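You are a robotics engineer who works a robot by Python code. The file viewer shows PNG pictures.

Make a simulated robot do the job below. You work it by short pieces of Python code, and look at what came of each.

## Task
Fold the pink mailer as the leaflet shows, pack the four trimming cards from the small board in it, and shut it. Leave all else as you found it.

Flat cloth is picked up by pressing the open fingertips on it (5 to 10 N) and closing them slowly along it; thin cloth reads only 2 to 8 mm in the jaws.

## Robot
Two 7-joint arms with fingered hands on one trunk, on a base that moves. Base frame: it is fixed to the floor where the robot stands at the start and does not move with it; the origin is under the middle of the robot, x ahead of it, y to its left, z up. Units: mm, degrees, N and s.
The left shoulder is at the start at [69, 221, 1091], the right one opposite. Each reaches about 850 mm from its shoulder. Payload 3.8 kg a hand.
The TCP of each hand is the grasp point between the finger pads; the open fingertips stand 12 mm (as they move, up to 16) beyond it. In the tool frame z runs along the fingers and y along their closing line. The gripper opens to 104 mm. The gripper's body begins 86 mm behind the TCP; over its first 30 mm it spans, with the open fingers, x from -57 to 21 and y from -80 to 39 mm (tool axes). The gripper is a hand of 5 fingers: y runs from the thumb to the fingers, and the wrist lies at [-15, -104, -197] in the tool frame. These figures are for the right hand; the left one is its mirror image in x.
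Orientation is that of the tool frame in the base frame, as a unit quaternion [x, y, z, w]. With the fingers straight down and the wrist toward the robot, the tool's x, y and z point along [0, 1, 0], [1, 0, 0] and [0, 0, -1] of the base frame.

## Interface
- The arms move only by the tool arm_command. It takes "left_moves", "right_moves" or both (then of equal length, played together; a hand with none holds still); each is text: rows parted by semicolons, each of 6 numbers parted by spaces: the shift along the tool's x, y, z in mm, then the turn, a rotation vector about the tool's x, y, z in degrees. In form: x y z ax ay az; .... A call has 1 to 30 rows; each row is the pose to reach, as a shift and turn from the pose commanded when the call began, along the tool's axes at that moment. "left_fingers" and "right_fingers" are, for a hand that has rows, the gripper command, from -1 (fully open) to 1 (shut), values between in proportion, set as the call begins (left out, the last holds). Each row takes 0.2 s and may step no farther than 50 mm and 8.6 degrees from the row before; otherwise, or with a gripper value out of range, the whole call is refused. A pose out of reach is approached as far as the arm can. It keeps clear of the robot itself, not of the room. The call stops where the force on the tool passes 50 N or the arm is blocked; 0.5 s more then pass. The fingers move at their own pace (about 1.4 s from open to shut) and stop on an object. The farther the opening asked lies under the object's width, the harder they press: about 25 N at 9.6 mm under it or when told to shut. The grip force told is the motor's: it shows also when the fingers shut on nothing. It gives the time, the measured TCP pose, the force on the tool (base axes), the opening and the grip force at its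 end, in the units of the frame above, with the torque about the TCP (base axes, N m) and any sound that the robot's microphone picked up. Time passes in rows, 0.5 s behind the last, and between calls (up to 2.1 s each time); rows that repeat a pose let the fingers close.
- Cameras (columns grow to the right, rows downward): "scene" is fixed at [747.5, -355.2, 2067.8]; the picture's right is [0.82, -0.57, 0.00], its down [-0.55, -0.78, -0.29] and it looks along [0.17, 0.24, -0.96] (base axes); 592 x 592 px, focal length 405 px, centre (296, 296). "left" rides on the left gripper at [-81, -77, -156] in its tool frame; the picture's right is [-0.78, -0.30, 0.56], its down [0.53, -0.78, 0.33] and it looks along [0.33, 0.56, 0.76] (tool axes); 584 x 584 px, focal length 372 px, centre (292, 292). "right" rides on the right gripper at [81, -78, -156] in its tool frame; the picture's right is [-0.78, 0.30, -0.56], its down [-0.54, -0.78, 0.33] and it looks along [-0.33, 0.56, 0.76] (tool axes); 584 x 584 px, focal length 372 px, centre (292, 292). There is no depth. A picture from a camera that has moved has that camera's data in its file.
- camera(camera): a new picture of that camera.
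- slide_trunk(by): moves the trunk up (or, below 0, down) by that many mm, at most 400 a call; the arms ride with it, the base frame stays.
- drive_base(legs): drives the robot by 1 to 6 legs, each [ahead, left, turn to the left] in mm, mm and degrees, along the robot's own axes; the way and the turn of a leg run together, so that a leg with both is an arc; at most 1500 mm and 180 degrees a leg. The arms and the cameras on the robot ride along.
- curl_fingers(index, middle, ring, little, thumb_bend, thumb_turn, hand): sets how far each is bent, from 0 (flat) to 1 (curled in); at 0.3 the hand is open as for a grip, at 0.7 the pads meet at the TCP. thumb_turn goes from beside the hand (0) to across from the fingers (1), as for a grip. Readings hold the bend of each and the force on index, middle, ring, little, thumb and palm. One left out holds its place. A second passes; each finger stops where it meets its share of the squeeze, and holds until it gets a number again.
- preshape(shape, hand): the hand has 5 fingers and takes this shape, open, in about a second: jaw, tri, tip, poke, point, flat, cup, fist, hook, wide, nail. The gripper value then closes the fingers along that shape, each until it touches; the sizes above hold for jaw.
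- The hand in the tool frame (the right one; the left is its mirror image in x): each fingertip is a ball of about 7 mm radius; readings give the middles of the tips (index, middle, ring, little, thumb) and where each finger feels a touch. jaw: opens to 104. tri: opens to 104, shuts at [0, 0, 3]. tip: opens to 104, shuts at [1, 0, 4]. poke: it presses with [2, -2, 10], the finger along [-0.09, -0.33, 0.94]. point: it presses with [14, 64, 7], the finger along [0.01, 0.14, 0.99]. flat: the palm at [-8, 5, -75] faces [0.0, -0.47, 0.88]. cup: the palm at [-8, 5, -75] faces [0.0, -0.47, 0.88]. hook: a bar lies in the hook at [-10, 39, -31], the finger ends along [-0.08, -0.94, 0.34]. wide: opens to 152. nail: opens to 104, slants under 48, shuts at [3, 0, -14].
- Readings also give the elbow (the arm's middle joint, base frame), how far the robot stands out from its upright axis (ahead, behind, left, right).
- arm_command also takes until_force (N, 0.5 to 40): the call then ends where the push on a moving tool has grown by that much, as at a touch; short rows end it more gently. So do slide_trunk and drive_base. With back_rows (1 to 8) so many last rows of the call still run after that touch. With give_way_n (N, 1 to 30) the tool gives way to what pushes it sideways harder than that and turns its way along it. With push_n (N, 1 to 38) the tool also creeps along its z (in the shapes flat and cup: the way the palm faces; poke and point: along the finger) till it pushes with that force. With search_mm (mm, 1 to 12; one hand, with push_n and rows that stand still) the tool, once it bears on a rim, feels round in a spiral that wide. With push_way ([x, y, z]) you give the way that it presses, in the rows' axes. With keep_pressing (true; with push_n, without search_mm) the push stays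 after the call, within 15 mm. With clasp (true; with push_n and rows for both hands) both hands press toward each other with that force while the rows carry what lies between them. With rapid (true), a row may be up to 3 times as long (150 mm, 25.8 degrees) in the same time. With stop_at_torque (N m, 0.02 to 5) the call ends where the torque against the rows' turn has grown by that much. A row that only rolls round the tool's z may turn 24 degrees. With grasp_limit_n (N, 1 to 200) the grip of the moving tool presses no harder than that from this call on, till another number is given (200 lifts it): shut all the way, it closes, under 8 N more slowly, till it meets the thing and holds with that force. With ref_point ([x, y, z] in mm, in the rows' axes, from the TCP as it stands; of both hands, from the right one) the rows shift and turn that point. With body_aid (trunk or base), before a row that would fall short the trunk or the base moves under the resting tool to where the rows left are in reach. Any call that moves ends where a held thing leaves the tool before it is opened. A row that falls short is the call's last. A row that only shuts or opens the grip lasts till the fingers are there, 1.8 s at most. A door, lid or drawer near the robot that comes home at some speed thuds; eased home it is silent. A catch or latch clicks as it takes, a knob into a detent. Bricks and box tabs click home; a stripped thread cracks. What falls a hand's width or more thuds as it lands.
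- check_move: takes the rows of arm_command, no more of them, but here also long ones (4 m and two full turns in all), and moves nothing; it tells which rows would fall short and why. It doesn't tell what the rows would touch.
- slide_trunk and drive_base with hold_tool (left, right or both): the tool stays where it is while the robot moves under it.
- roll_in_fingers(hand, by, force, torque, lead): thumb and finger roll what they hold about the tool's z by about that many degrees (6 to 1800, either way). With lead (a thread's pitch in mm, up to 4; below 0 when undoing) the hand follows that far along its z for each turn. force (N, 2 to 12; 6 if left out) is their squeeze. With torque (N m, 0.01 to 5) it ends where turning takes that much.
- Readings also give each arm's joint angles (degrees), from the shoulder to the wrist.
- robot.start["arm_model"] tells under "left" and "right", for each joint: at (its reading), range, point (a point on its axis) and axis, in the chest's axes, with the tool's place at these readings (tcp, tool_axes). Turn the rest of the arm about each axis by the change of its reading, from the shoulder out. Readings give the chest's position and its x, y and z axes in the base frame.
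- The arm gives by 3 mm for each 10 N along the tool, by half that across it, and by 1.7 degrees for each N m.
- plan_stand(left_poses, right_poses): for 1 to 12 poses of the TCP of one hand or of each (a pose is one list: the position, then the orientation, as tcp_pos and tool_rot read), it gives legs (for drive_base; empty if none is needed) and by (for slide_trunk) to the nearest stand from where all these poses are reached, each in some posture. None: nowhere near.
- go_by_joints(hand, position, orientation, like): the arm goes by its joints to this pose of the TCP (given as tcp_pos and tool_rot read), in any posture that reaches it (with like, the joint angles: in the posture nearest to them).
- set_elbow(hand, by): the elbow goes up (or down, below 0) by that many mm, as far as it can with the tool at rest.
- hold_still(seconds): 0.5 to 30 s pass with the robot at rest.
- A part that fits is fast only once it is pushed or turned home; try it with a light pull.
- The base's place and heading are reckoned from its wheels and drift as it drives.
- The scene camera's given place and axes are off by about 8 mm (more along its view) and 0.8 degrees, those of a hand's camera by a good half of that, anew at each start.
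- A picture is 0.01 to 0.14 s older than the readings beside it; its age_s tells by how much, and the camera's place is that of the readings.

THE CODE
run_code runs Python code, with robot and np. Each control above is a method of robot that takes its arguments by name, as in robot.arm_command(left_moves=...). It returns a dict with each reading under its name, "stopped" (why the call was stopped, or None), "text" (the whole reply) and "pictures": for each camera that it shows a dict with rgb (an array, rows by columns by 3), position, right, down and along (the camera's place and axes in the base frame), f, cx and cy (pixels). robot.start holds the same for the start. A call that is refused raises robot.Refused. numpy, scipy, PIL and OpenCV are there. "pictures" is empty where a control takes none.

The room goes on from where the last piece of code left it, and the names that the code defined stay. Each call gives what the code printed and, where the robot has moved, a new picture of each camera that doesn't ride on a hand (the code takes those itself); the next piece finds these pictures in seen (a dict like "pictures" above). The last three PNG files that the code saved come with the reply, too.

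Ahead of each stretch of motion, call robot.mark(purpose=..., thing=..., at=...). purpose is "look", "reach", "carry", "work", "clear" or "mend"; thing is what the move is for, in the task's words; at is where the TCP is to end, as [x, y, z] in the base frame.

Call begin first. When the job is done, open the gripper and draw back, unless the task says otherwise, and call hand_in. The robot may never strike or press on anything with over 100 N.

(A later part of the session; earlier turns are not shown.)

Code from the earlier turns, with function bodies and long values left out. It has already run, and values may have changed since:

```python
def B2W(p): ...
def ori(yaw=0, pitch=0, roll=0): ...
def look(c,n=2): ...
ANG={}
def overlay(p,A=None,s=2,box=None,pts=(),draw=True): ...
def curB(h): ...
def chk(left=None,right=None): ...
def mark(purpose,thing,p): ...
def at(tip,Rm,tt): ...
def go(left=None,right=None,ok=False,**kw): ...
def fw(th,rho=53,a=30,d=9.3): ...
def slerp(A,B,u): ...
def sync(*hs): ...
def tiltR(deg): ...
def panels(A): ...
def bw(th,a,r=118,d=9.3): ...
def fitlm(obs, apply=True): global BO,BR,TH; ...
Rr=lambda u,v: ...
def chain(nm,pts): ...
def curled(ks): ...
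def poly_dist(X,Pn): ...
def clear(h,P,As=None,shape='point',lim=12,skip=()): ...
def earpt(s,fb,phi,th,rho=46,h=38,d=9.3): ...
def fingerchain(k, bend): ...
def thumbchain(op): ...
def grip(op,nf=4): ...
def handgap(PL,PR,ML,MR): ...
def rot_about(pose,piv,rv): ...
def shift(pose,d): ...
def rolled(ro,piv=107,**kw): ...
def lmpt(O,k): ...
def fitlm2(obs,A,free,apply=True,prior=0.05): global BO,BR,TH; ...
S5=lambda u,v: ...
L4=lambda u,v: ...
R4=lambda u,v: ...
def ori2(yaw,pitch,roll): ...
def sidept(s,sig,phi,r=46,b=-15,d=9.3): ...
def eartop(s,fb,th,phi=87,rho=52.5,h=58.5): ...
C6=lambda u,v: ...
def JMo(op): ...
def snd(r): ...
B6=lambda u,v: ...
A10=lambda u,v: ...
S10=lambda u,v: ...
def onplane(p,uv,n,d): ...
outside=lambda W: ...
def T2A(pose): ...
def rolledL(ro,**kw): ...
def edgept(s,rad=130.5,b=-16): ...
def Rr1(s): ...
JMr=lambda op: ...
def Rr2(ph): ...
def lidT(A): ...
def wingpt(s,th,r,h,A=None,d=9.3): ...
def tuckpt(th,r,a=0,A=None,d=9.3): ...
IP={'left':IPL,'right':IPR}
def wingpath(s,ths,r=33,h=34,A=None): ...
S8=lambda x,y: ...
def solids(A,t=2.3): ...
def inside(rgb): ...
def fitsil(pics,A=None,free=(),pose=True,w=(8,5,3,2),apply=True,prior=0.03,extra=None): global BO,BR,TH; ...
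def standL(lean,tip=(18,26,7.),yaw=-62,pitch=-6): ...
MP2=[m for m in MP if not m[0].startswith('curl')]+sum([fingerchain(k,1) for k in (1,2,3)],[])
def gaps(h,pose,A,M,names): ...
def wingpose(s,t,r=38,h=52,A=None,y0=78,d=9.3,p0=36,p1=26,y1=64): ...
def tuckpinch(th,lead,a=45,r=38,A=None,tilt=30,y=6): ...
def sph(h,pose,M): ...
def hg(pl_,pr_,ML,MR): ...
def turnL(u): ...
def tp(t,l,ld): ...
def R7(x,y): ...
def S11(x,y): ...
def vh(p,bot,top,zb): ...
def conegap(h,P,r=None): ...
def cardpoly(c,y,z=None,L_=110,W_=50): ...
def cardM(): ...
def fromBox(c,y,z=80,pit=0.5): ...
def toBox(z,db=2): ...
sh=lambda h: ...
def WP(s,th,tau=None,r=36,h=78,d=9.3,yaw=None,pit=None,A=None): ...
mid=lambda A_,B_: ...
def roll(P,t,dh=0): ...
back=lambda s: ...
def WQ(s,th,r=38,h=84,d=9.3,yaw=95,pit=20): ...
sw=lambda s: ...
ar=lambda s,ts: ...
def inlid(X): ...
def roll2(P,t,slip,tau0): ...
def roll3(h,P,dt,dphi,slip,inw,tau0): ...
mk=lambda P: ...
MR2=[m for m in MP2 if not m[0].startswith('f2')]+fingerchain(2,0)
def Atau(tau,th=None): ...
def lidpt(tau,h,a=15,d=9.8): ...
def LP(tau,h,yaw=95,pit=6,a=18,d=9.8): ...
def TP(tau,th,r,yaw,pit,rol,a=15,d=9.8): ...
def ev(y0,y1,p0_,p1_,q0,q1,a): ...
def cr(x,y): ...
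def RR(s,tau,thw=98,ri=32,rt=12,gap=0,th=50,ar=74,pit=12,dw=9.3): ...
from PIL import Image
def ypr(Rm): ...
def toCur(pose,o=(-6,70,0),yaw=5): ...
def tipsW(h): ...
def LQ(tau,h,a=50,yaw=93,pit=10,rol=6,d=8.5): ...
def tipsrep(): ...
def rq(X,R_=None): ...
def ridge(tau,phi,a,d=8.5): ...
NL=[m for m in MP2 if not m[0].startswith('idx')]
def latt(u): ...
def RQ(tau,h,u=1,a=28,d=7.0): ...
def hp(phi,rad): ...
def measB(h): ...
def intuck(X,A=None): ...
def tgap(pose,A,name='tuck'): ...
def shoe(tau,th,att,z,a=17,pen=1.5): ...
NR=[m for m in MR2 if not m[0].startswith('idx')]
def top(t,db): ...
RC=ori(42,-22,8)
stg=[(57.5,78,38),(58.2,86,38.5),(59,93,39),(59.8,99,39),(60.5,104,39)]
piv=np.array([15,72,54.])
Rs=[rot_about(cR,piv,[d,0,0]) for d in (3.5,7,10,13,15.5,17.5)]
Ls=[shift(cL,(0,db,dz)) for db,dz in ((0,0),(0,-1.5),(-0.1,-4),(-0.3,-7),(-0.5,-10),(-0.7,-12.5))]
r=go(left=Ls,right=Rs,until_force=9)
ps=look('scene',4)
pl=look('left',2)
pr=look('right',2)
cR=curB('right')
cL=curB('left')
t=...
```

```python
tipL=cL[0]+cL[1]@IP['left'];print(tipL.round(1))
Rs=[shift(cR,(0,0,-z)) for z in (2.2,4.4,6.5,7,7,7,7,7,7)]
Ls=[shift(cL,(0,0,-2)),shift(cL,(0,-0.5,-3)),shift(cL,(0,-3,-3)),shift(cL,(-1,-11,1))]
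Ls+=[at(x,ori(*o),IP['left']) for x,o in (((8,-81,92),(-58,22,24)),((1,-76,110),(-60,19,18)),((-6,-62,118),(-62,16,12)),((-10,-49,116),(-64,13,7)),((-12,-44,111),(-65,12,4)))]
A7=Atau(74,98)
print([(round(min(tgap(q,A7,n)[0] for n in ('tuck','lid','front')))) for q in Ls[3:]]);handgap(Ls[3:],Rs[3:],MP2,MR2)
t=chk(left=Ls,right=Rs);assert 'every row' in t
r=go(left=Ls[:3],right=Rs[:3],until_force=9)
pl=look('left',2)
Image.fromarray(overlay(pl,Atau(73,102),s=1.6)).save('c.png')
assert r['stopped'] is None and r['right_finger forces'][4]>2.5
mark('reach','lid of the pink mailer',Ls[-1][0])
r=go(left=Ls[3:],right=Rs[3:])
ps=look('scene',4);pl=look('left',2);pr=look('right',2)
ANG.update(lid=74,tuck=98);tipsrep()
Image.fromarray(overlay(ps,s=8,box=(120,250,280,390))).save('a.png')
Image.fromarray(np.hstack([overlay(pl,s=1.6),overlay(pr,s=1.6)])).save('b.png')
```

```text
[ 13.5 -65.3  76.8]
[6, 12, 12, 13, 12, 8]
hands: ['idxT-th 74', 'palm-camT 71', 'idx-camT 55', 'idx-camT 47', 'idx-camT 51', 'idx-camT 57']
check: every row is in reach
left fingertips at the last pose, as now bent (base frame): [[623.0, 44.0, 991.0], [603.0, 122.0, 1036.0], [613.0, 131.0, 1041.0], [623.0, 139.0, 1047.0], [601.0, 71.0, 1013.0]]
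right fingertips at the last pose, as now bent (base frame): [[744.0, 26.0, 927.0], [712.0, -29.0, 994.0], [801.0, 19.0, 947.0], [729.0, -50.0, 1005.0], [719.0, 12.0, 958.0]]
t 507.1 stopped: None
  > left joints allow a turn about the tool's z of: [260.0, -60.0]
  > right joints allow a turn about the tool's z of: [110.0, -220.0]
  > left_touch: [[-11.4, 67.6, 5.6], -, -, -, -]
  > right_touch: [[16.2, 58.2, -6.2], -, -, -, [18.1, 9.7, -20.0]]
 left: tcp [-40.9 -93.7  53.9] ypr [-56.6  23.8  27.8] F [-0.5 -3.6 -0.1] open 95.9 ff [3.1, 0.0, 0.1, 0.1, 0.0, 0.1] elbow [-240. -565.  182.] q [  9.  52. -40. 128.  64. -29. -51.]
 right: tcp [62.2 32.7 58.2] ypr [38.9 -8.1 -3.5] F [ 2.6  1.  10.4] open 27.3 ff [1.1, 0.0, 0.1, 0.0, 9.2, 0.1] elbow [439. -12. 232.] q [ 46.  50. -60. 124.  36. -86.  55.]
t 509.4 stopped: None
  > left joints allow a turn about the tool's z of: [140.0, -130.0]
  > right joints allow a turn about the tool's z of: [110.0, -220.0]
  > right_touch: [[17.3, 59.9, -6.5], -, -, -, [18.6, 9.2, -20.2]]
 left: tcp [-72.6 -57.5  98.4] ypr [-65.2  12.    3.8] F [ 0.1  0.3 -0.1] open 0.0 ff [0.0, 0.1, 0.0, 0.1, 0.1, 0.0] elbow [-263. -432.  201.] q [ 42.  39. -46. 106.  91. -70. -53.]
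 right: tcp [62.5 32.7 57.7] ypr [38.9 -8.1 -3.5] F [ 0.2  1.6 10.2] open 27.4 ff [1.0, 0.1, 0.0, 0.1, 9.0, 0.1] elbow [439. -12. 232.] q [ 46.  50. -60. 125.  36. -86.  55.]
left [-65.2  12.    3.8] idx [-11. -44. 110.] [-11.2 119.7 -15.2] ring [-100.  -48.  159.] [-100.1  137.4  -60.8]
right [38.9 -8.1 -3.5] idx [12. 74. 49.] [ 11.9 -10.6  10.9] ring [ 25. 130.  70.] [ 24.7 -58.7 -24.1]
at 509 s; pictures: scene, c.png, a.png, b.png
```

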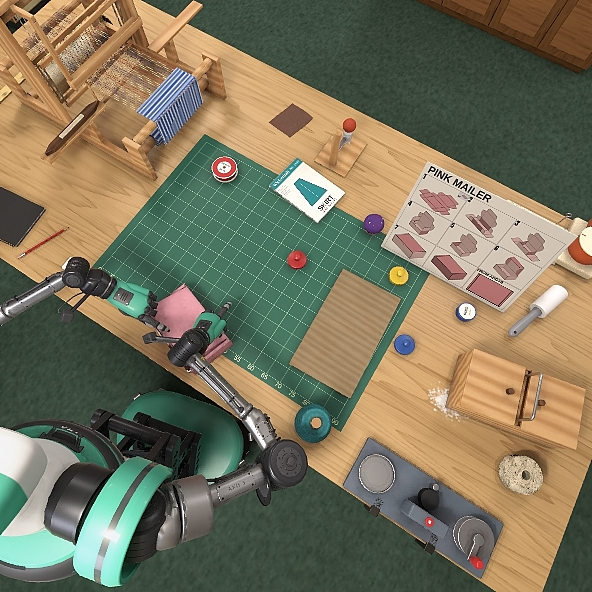

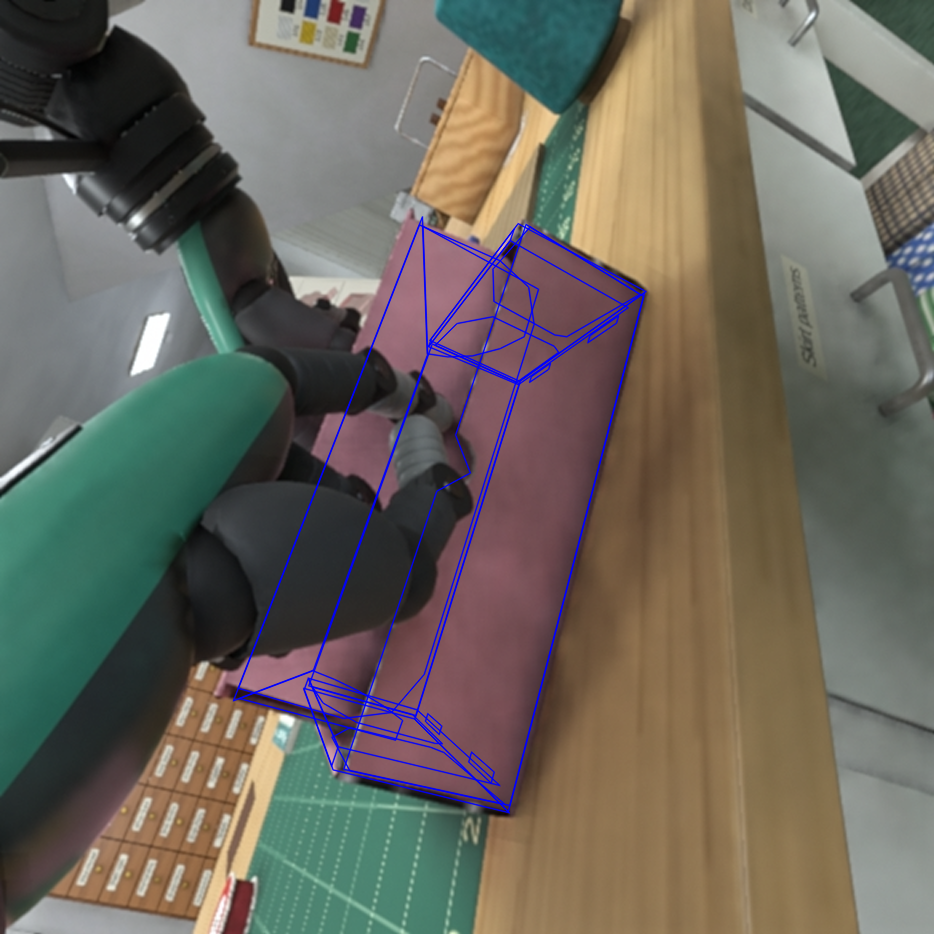

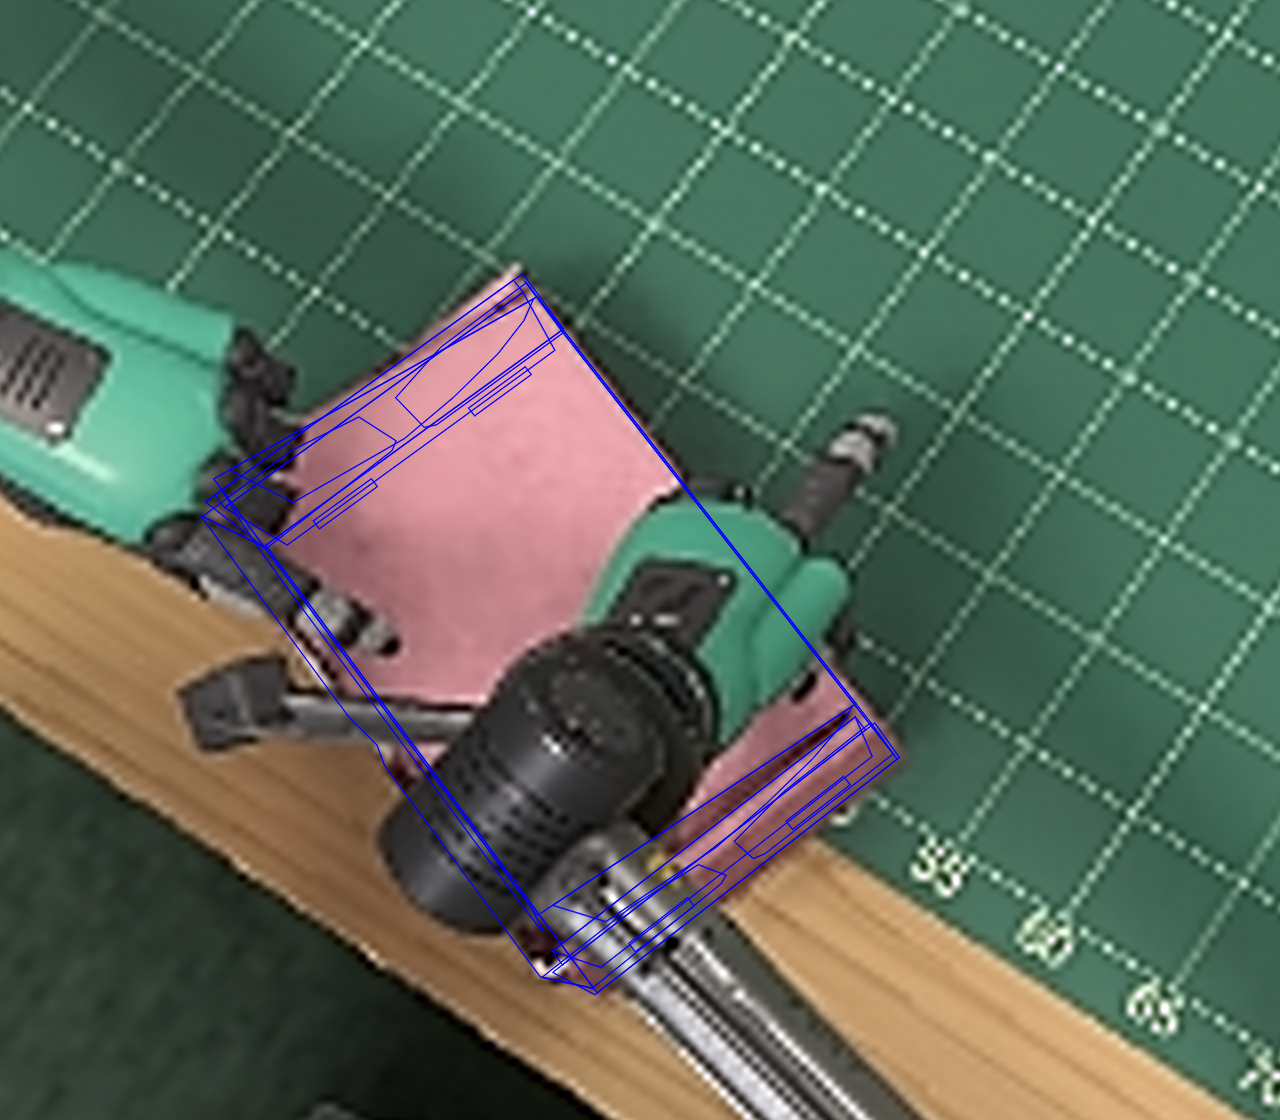

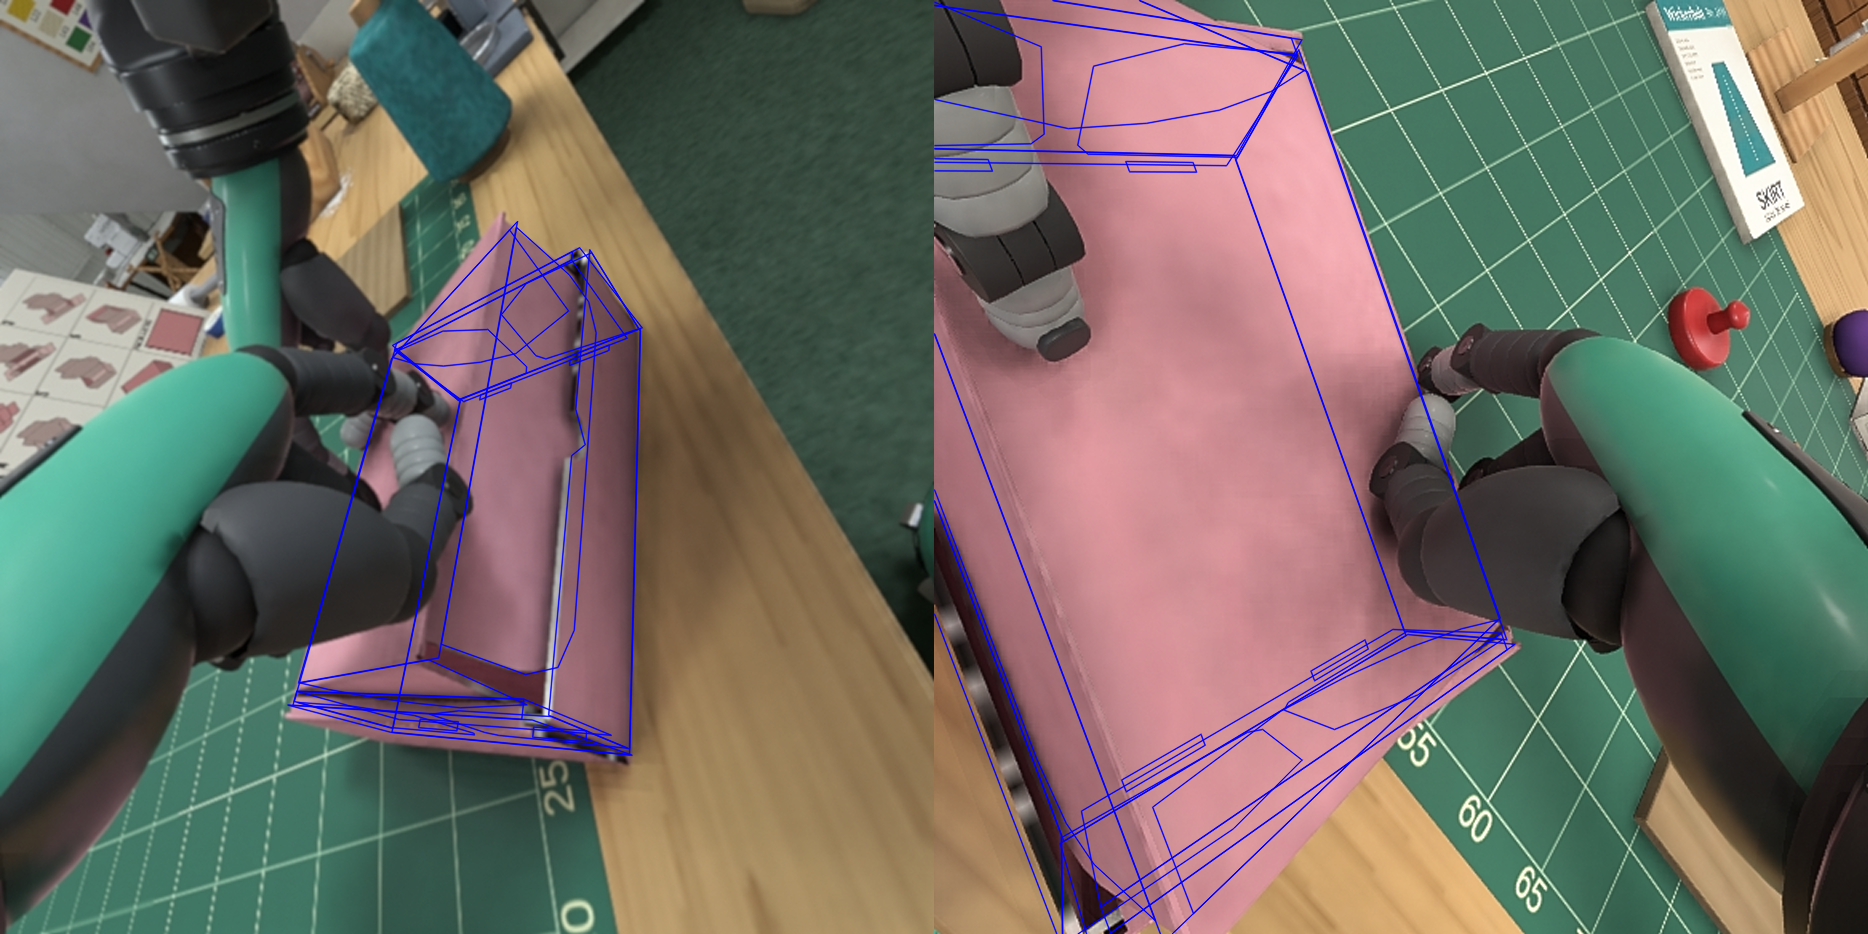

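```python
cR=curB('right');RLp=ori(-66,8,2)
Ls=[at(lidpt(t,h,-10,d),ori(-66,11-0.6*i,3-0.2*i),IP['left']) for i,(t,h,d) in enumerate(((72.5,117,7),(75.5,117,6),(78.5,117,5.5),(81.5,117,5),(84.5,117,5),(87,117,5),(89,117,5),(90.5,117,4.5)))]
Rs=[cR,cR,shift(cR,(0,2,3)),shift(cR,(1,6,7)),shift(cR,(4,9,11)),shift(cR,(7,11,15)),shift(cR,(10,12,18)),shift(cR,(13,13,21))]
print([(p+Rm@IP['left']).round(1).tolist() for p,Rm in Ls]);print(gaps('left',Ls[-1],Atau(90,90),NL,('lid','front','tL')));handgap(Ls[::3],Rs[::3],MP2,MR2)
t=chk(left=Ls,right=Rs);assert 'every row' in t
mark('work','lid of the pink mailer',Ls[-1][0])
r=go(left=Ls,right=Rs,until_force=12)
ps=look('scene',4);pl=look('left',2);pr=look('right',2)
ANG.update(lid=90,tuck=90);tipsrep()
Image.fromarray(overlay(ps,s=8,box=(120,250,280,390))).save('a.png')
Image.fromarray(np.hstack([overlay(pl,s=1.6),overlay(pr,s=1.6)])).save('b.png')
Image.fromarray(np.hstack([overlay(pl,s=1.6,draw=False),overlay(pr,s=1.6,draw=False)])).save('c.png')
```

```text
[[-10.0, -42.5, 104.4], [-10.0, -44.8, 97.6], [-10.0, -46.6, 91.2], [-10.0, -48.0, 84.7], [-10.0, -49.0, 78.7], [-10.0, -49.6, 73.6], [-10.0, -49.9, 69.5], [-10.0, -50.0, 66.0]]
{'lid': (14, 'th', 80), 'front': (9, 'th', 80), 'tL': (26, 'f1', 93)}
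hands: ['idxT-th 59', 'idxT-th 70', 'idx-th 87']
check: every row is in reach
left fingertips at the last pose, as now bent (base frame): [[619.0, 39.0, 948.0], [602.0, 117.0, 997.0], [613.0, 126.0, 1002.0], [624.0, 133.0, 1007.0], [598.0, 68.0, 971.0]]
right fingertips at the last pose, as now bent (base frame): [[757.0, 14.0, 948.0], [726.0, -41.0, 1015.0], [814.0, 7.0, 968.0], [742.0, -62.0, 1026.0], [733.0, 0.0, 980.0]]
t 510.9 stopped: stopped in row 5 (right hand): the held thing left the tool; the commanded pose is now the measured one
  > left joints allow a turn about the tool's z of: [140.0, -130.0]
  > right joints allow a turn about the tool's z of: [110.0, -220.0]
  > stopped in row 5 (right hand): the held thing left the tool; the commanded pose is now the measured one
  > right_touch: [[17.2, 55.5, -14.5], -, -, -, -]
 left: tcp [-71.5 -58.3  79.6] ypr [-66.2  10.1   2.5] F [-0.3  0.6 -0.6] open 95.9 ff [0.0, 0.0, 0.0, 0.1, 0.0, 0.0] elbow [-257. -428.  200.] q [ 42.  38. -47. 104.  90. -72. -53.]
 right: tcp [64.2 35.3 57.5] ypr [38.8 -8.7 -4.1] F [0.  0.5 0.8] open 26.7 ff [0.3, 0.1, 0.0, 0.0, 0.1, 0.0] elbow [439. -13. 232.] q [ 46.  50. -60. 124.  37. -86.  55.]
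left [-66.2  10.1   2.5] idx [-11. -46.  89.] [-11.  113.2 -26.6] ring [-97. -46. 140.] [-97.5 113.5 -77.7]
right [38.8 -8.7 -4.1] idx [15. 75. 47.] [15.3 -7.9 15.4] ring [ 26. 133.  68.] [ 26.3 -65.8  -6. ]
at 511 s; pictures: scene, a.png, b.png, c.png
```

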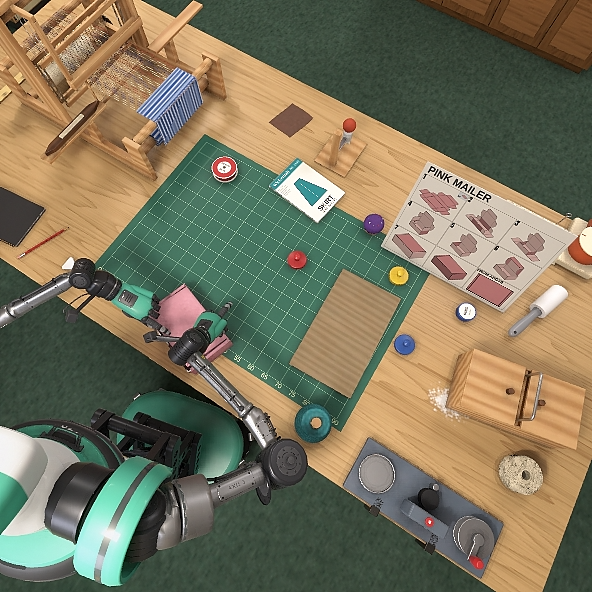

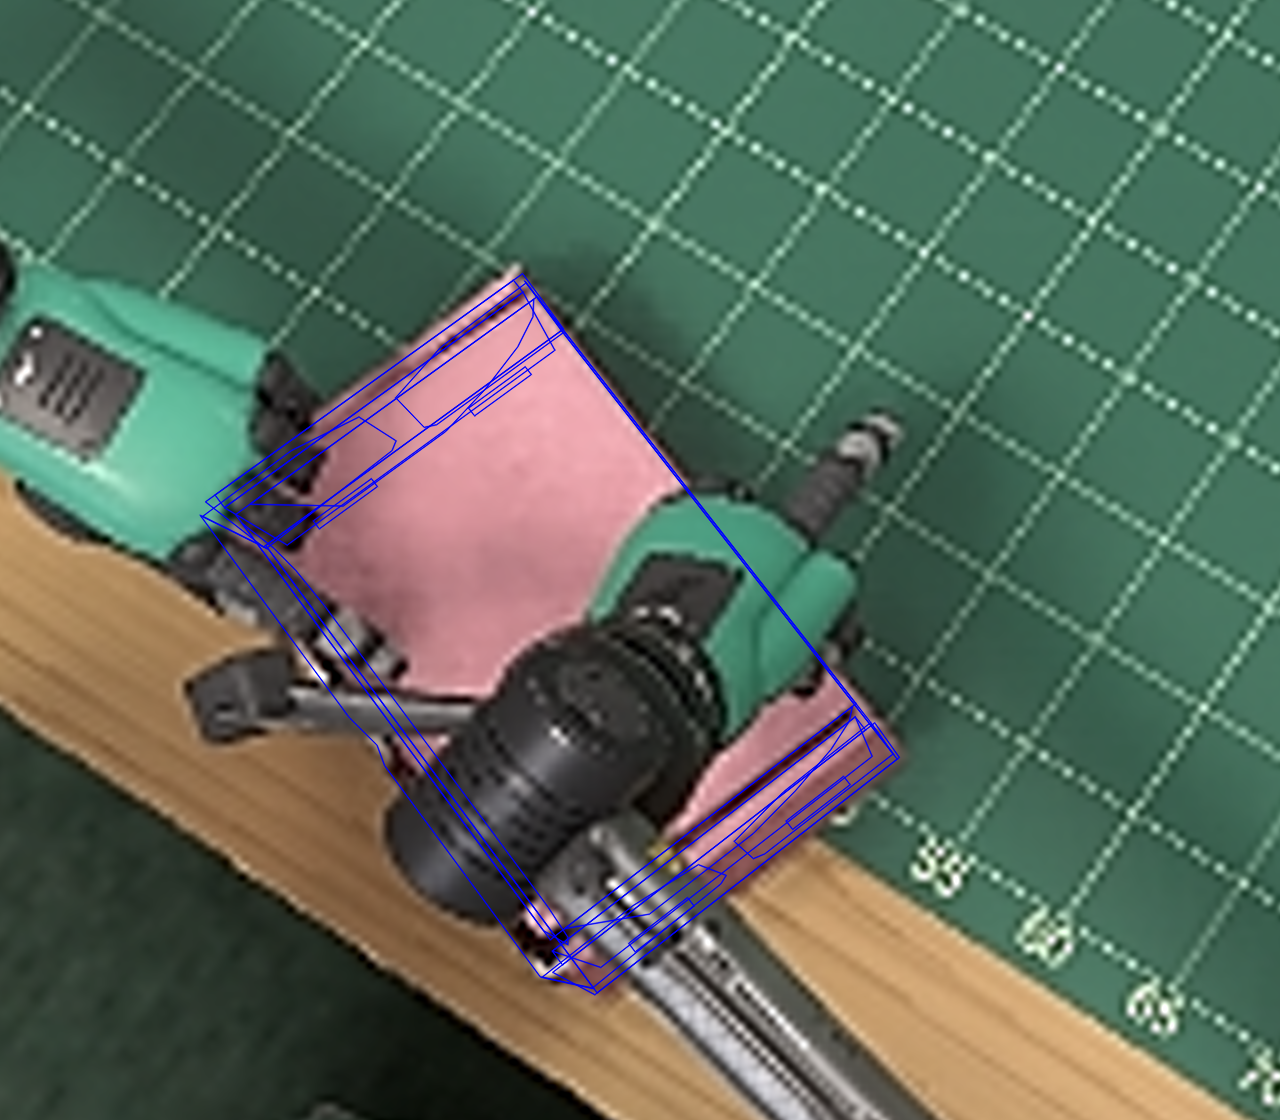

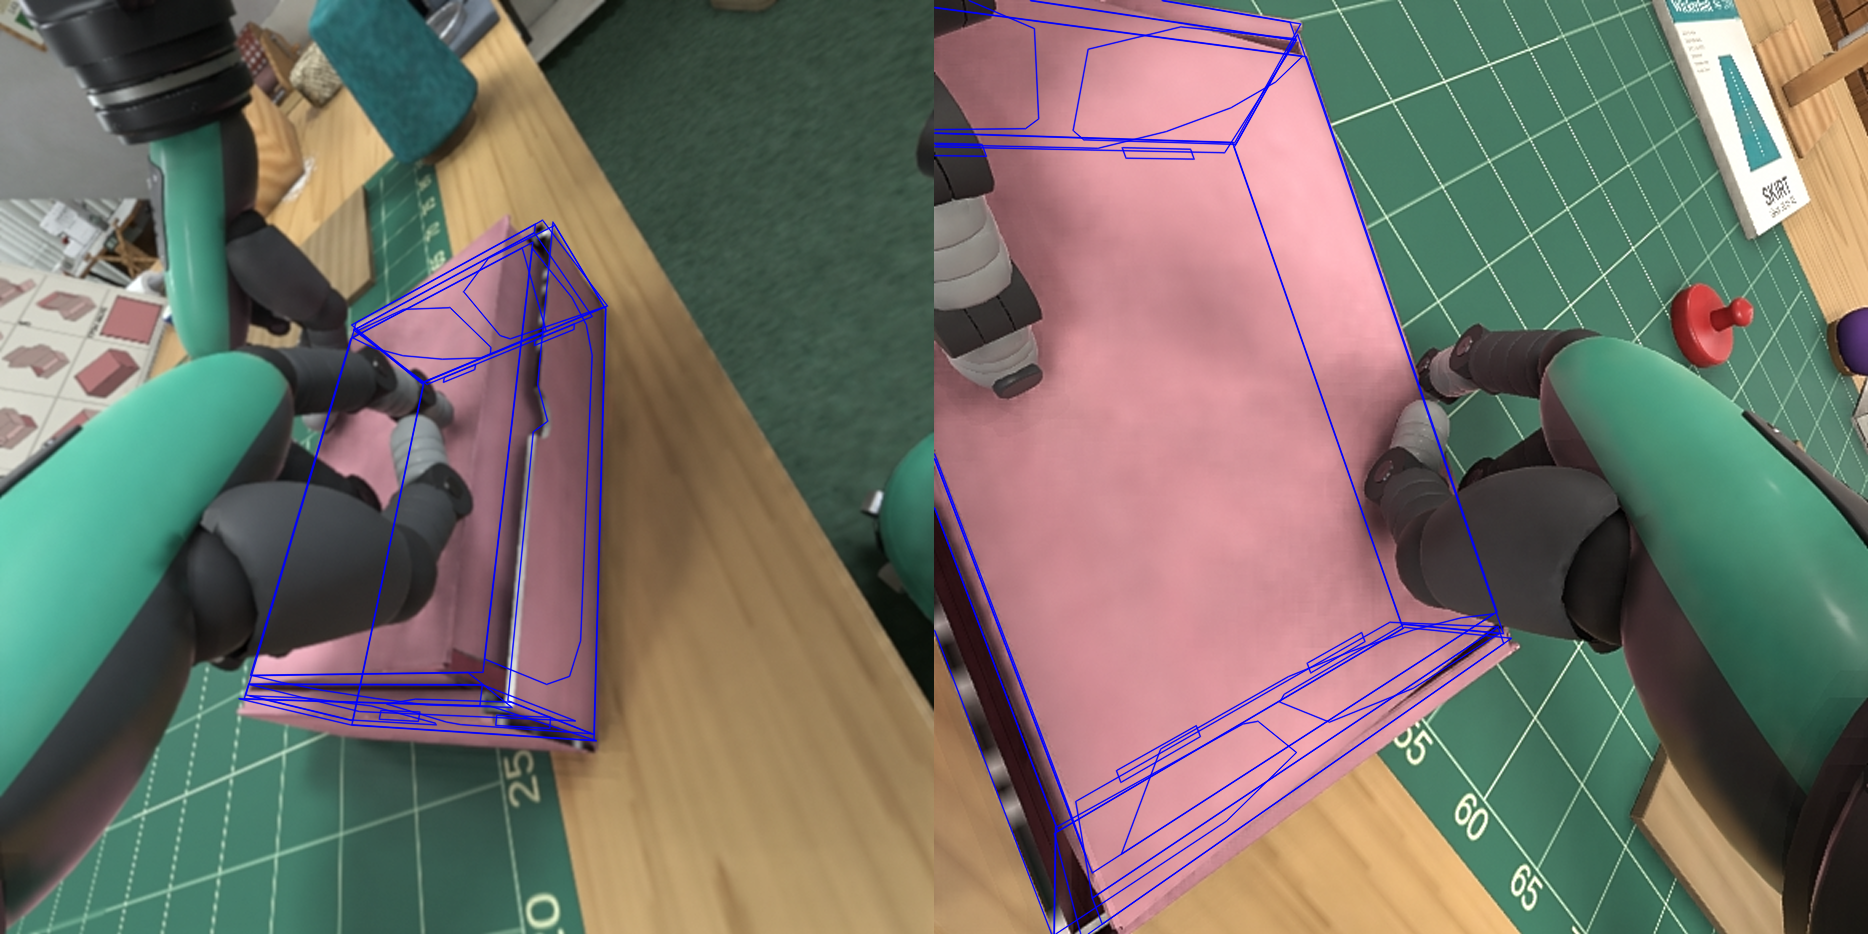

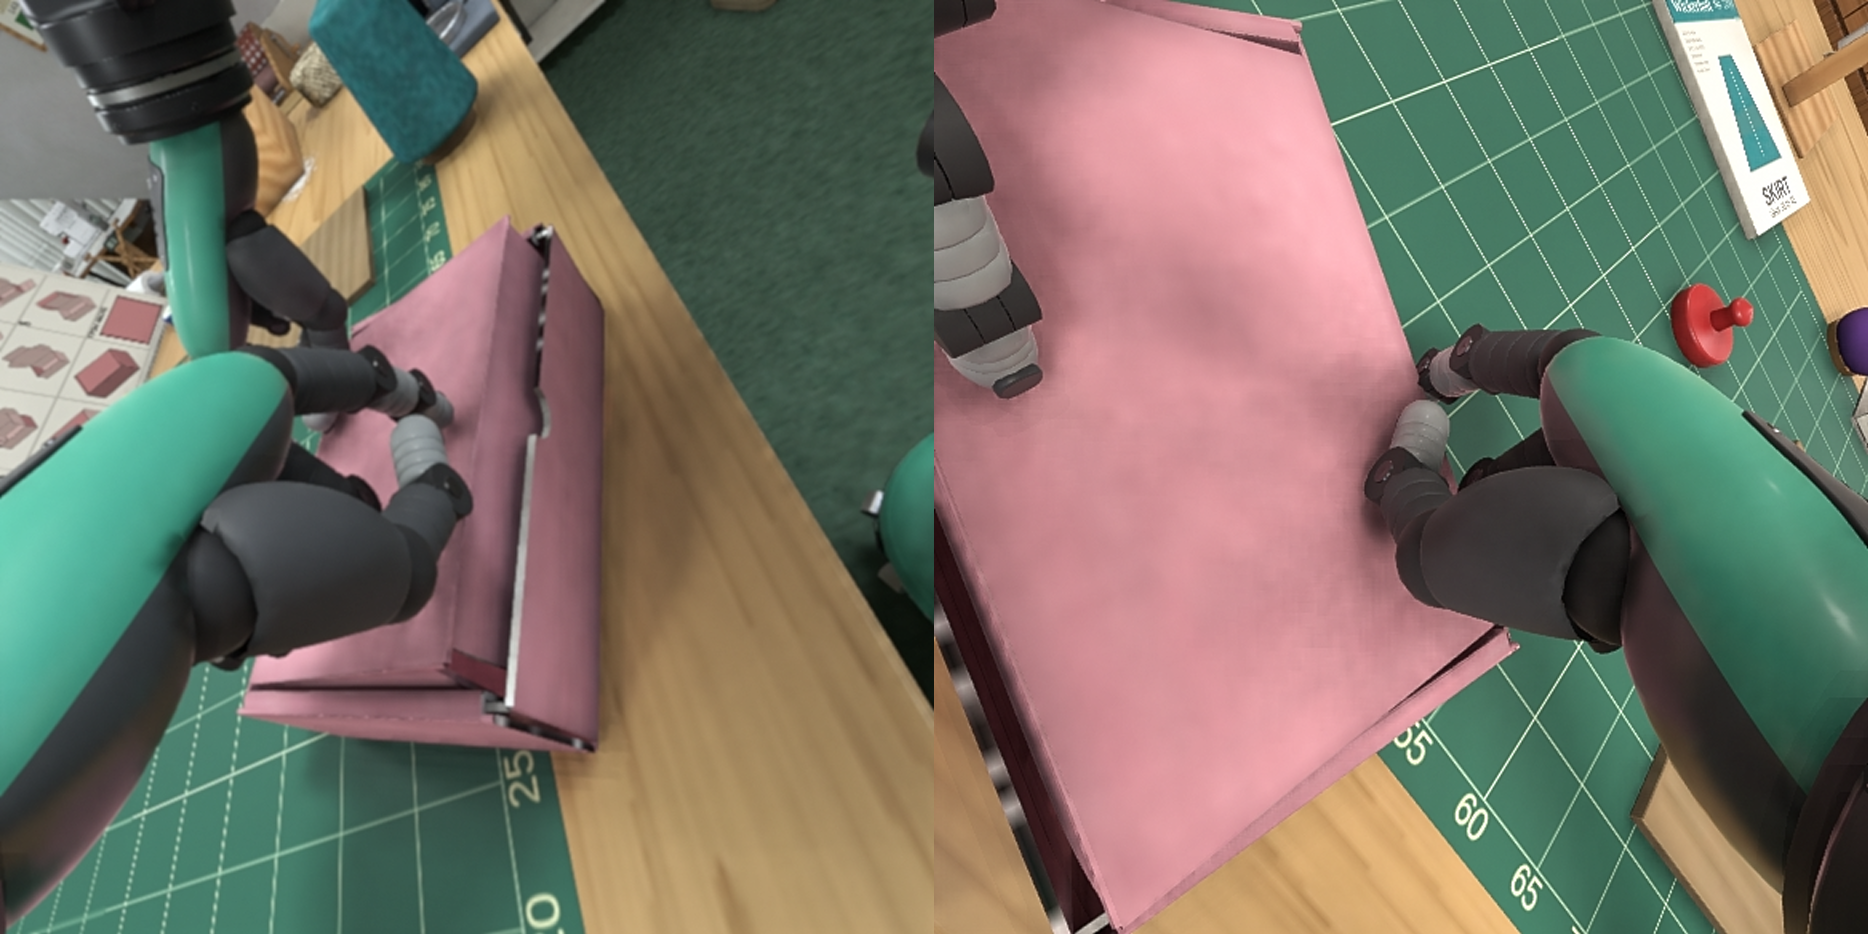

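```python
cR=curB('right');ANG.update(lid=81,tuck=93)
Ls=[at(lidpt(t,117,-10,d),ori(-66,9.5-0.5*i,2),IP['left']) for i,(t,d) in enumerate(((81.5,6),(83.5,5.5),(85.5,5),(87.3,5),(88.8,5),(90,5),(90.8,4.5)))]
Rs=[shift(cR,(0,5,6)),shift(cR,(3,9,20))]+[at(x,ori(*o),IP['right']) for x,o in (((27,86,86),(42,-7,-3)),((42,85,103),(46,-5,-2)),((60,82,116),(50,-3,-1)),((78,79,126),(54,-1,0)),((92,77,132),(57,0,0)))]
clear('right',Rs,ANG,MR2,lim=8);conegap('right',Rs[::3])
t=chk(left=Ls,right=Rs);assert 'every row' in t
r=go(left=Ls,right=Rs,until_force=14)
ps=look('scene',4);pl=look('left',2);pr=look('right',2)
ANG.update(lid=90,tuck=90);tipsrep()
Image.fromarray(overlay(ps,s=8,box=(120,250,280,390),draw=False)).save('a.png')
Image.fromarray(np.hstack([overlay(pl,s=1.6),overlay(pr,s=1.6)])).save('b.png')
Image.fromarray(np.hstack([overlay(pl,s=1.6,draw=False),overlay(pr,s=1.6,draw=False)])).save('c.png')
```

```text
1 [64. 40. 64.] low idxT 47 ['back:idx 6', 'lid:th 4']
2 [67. 44. 78.] low idxT 61 []
3 [79. 50. 94.] low idxT 81 []
4 [ 97.  52. 109.] low idxT 98 []
5 [117.  53. 120.] low idxT 111 []
6 [137.  54. 127.] low idxT 121 []
7 [152.  55. 132.] low idxT 127 []
cone gap [78, 120, 189]
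check: every row is in reach
left fingertips at the last pose, as now bent (base frame): [[616.0, 41.0, 948.0], [601.0, 116.0, 998.0], [612.0, 125.0, 1004.0], [623.0, 133.0, 1009.0], [596.0, 67.0, 972.0]]
right fingertips at the last pose, as now bent (base frame): [[753.0, -51.0, 1015.0], [739.0, -124.0, 1071.0], [810.0, -44.0, 1038.0], [761.0, -140.0, 1080.0], [733.0, -77.0, 1041.0]]
t 516.7 stopped: None
  > left joints allow a turn about the tool's z of: [140.0, -130.0]
  > right joints allow a turn about the tool's z of: [130.0, -210.0]
  > left_touch: [[-13.9, 63.0, 6.2], -, -, -, -]
 left: tcp [-71.2 -63.5  60. ] ypr [-66.3   6.7   2.1] F [0.2 0.1 1.3] open 95.9 ff [1.5, 0.0, 0.0, 0.0, 0.0, 0.1] elbow [-258. -430.  196.] q [ 42.  38. -50. 104.  86. -72. -53.]
 right: tcp [150.8  55.  132.5] ypr [56.8  0.1  0. ] F [-1.   0.5  0.4] open 26.6 ff [0.1, 0.1, 0.0, 0.0, 0.0, 0.0] elbow [565. -65. 352.] q [ 40.  86. -46. 137.  63. -54.  32.]
left [-66.3   6.7   2.1] idx [ -9. -52.  67.] [ -9.3 118.9  -4.4] ring [-94. -50. 121.] [-93.9 116.9 -59. ]
right [56.8  0.1  0. ] idx [ 91.  78. 133.] [ 91.3 -10.8 -70.1] ring [ 88. 136. 156.] [ 87.9 -68.7 -93.9]
at 517 s; pictures: scene, a.png, b.png, c.png
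```

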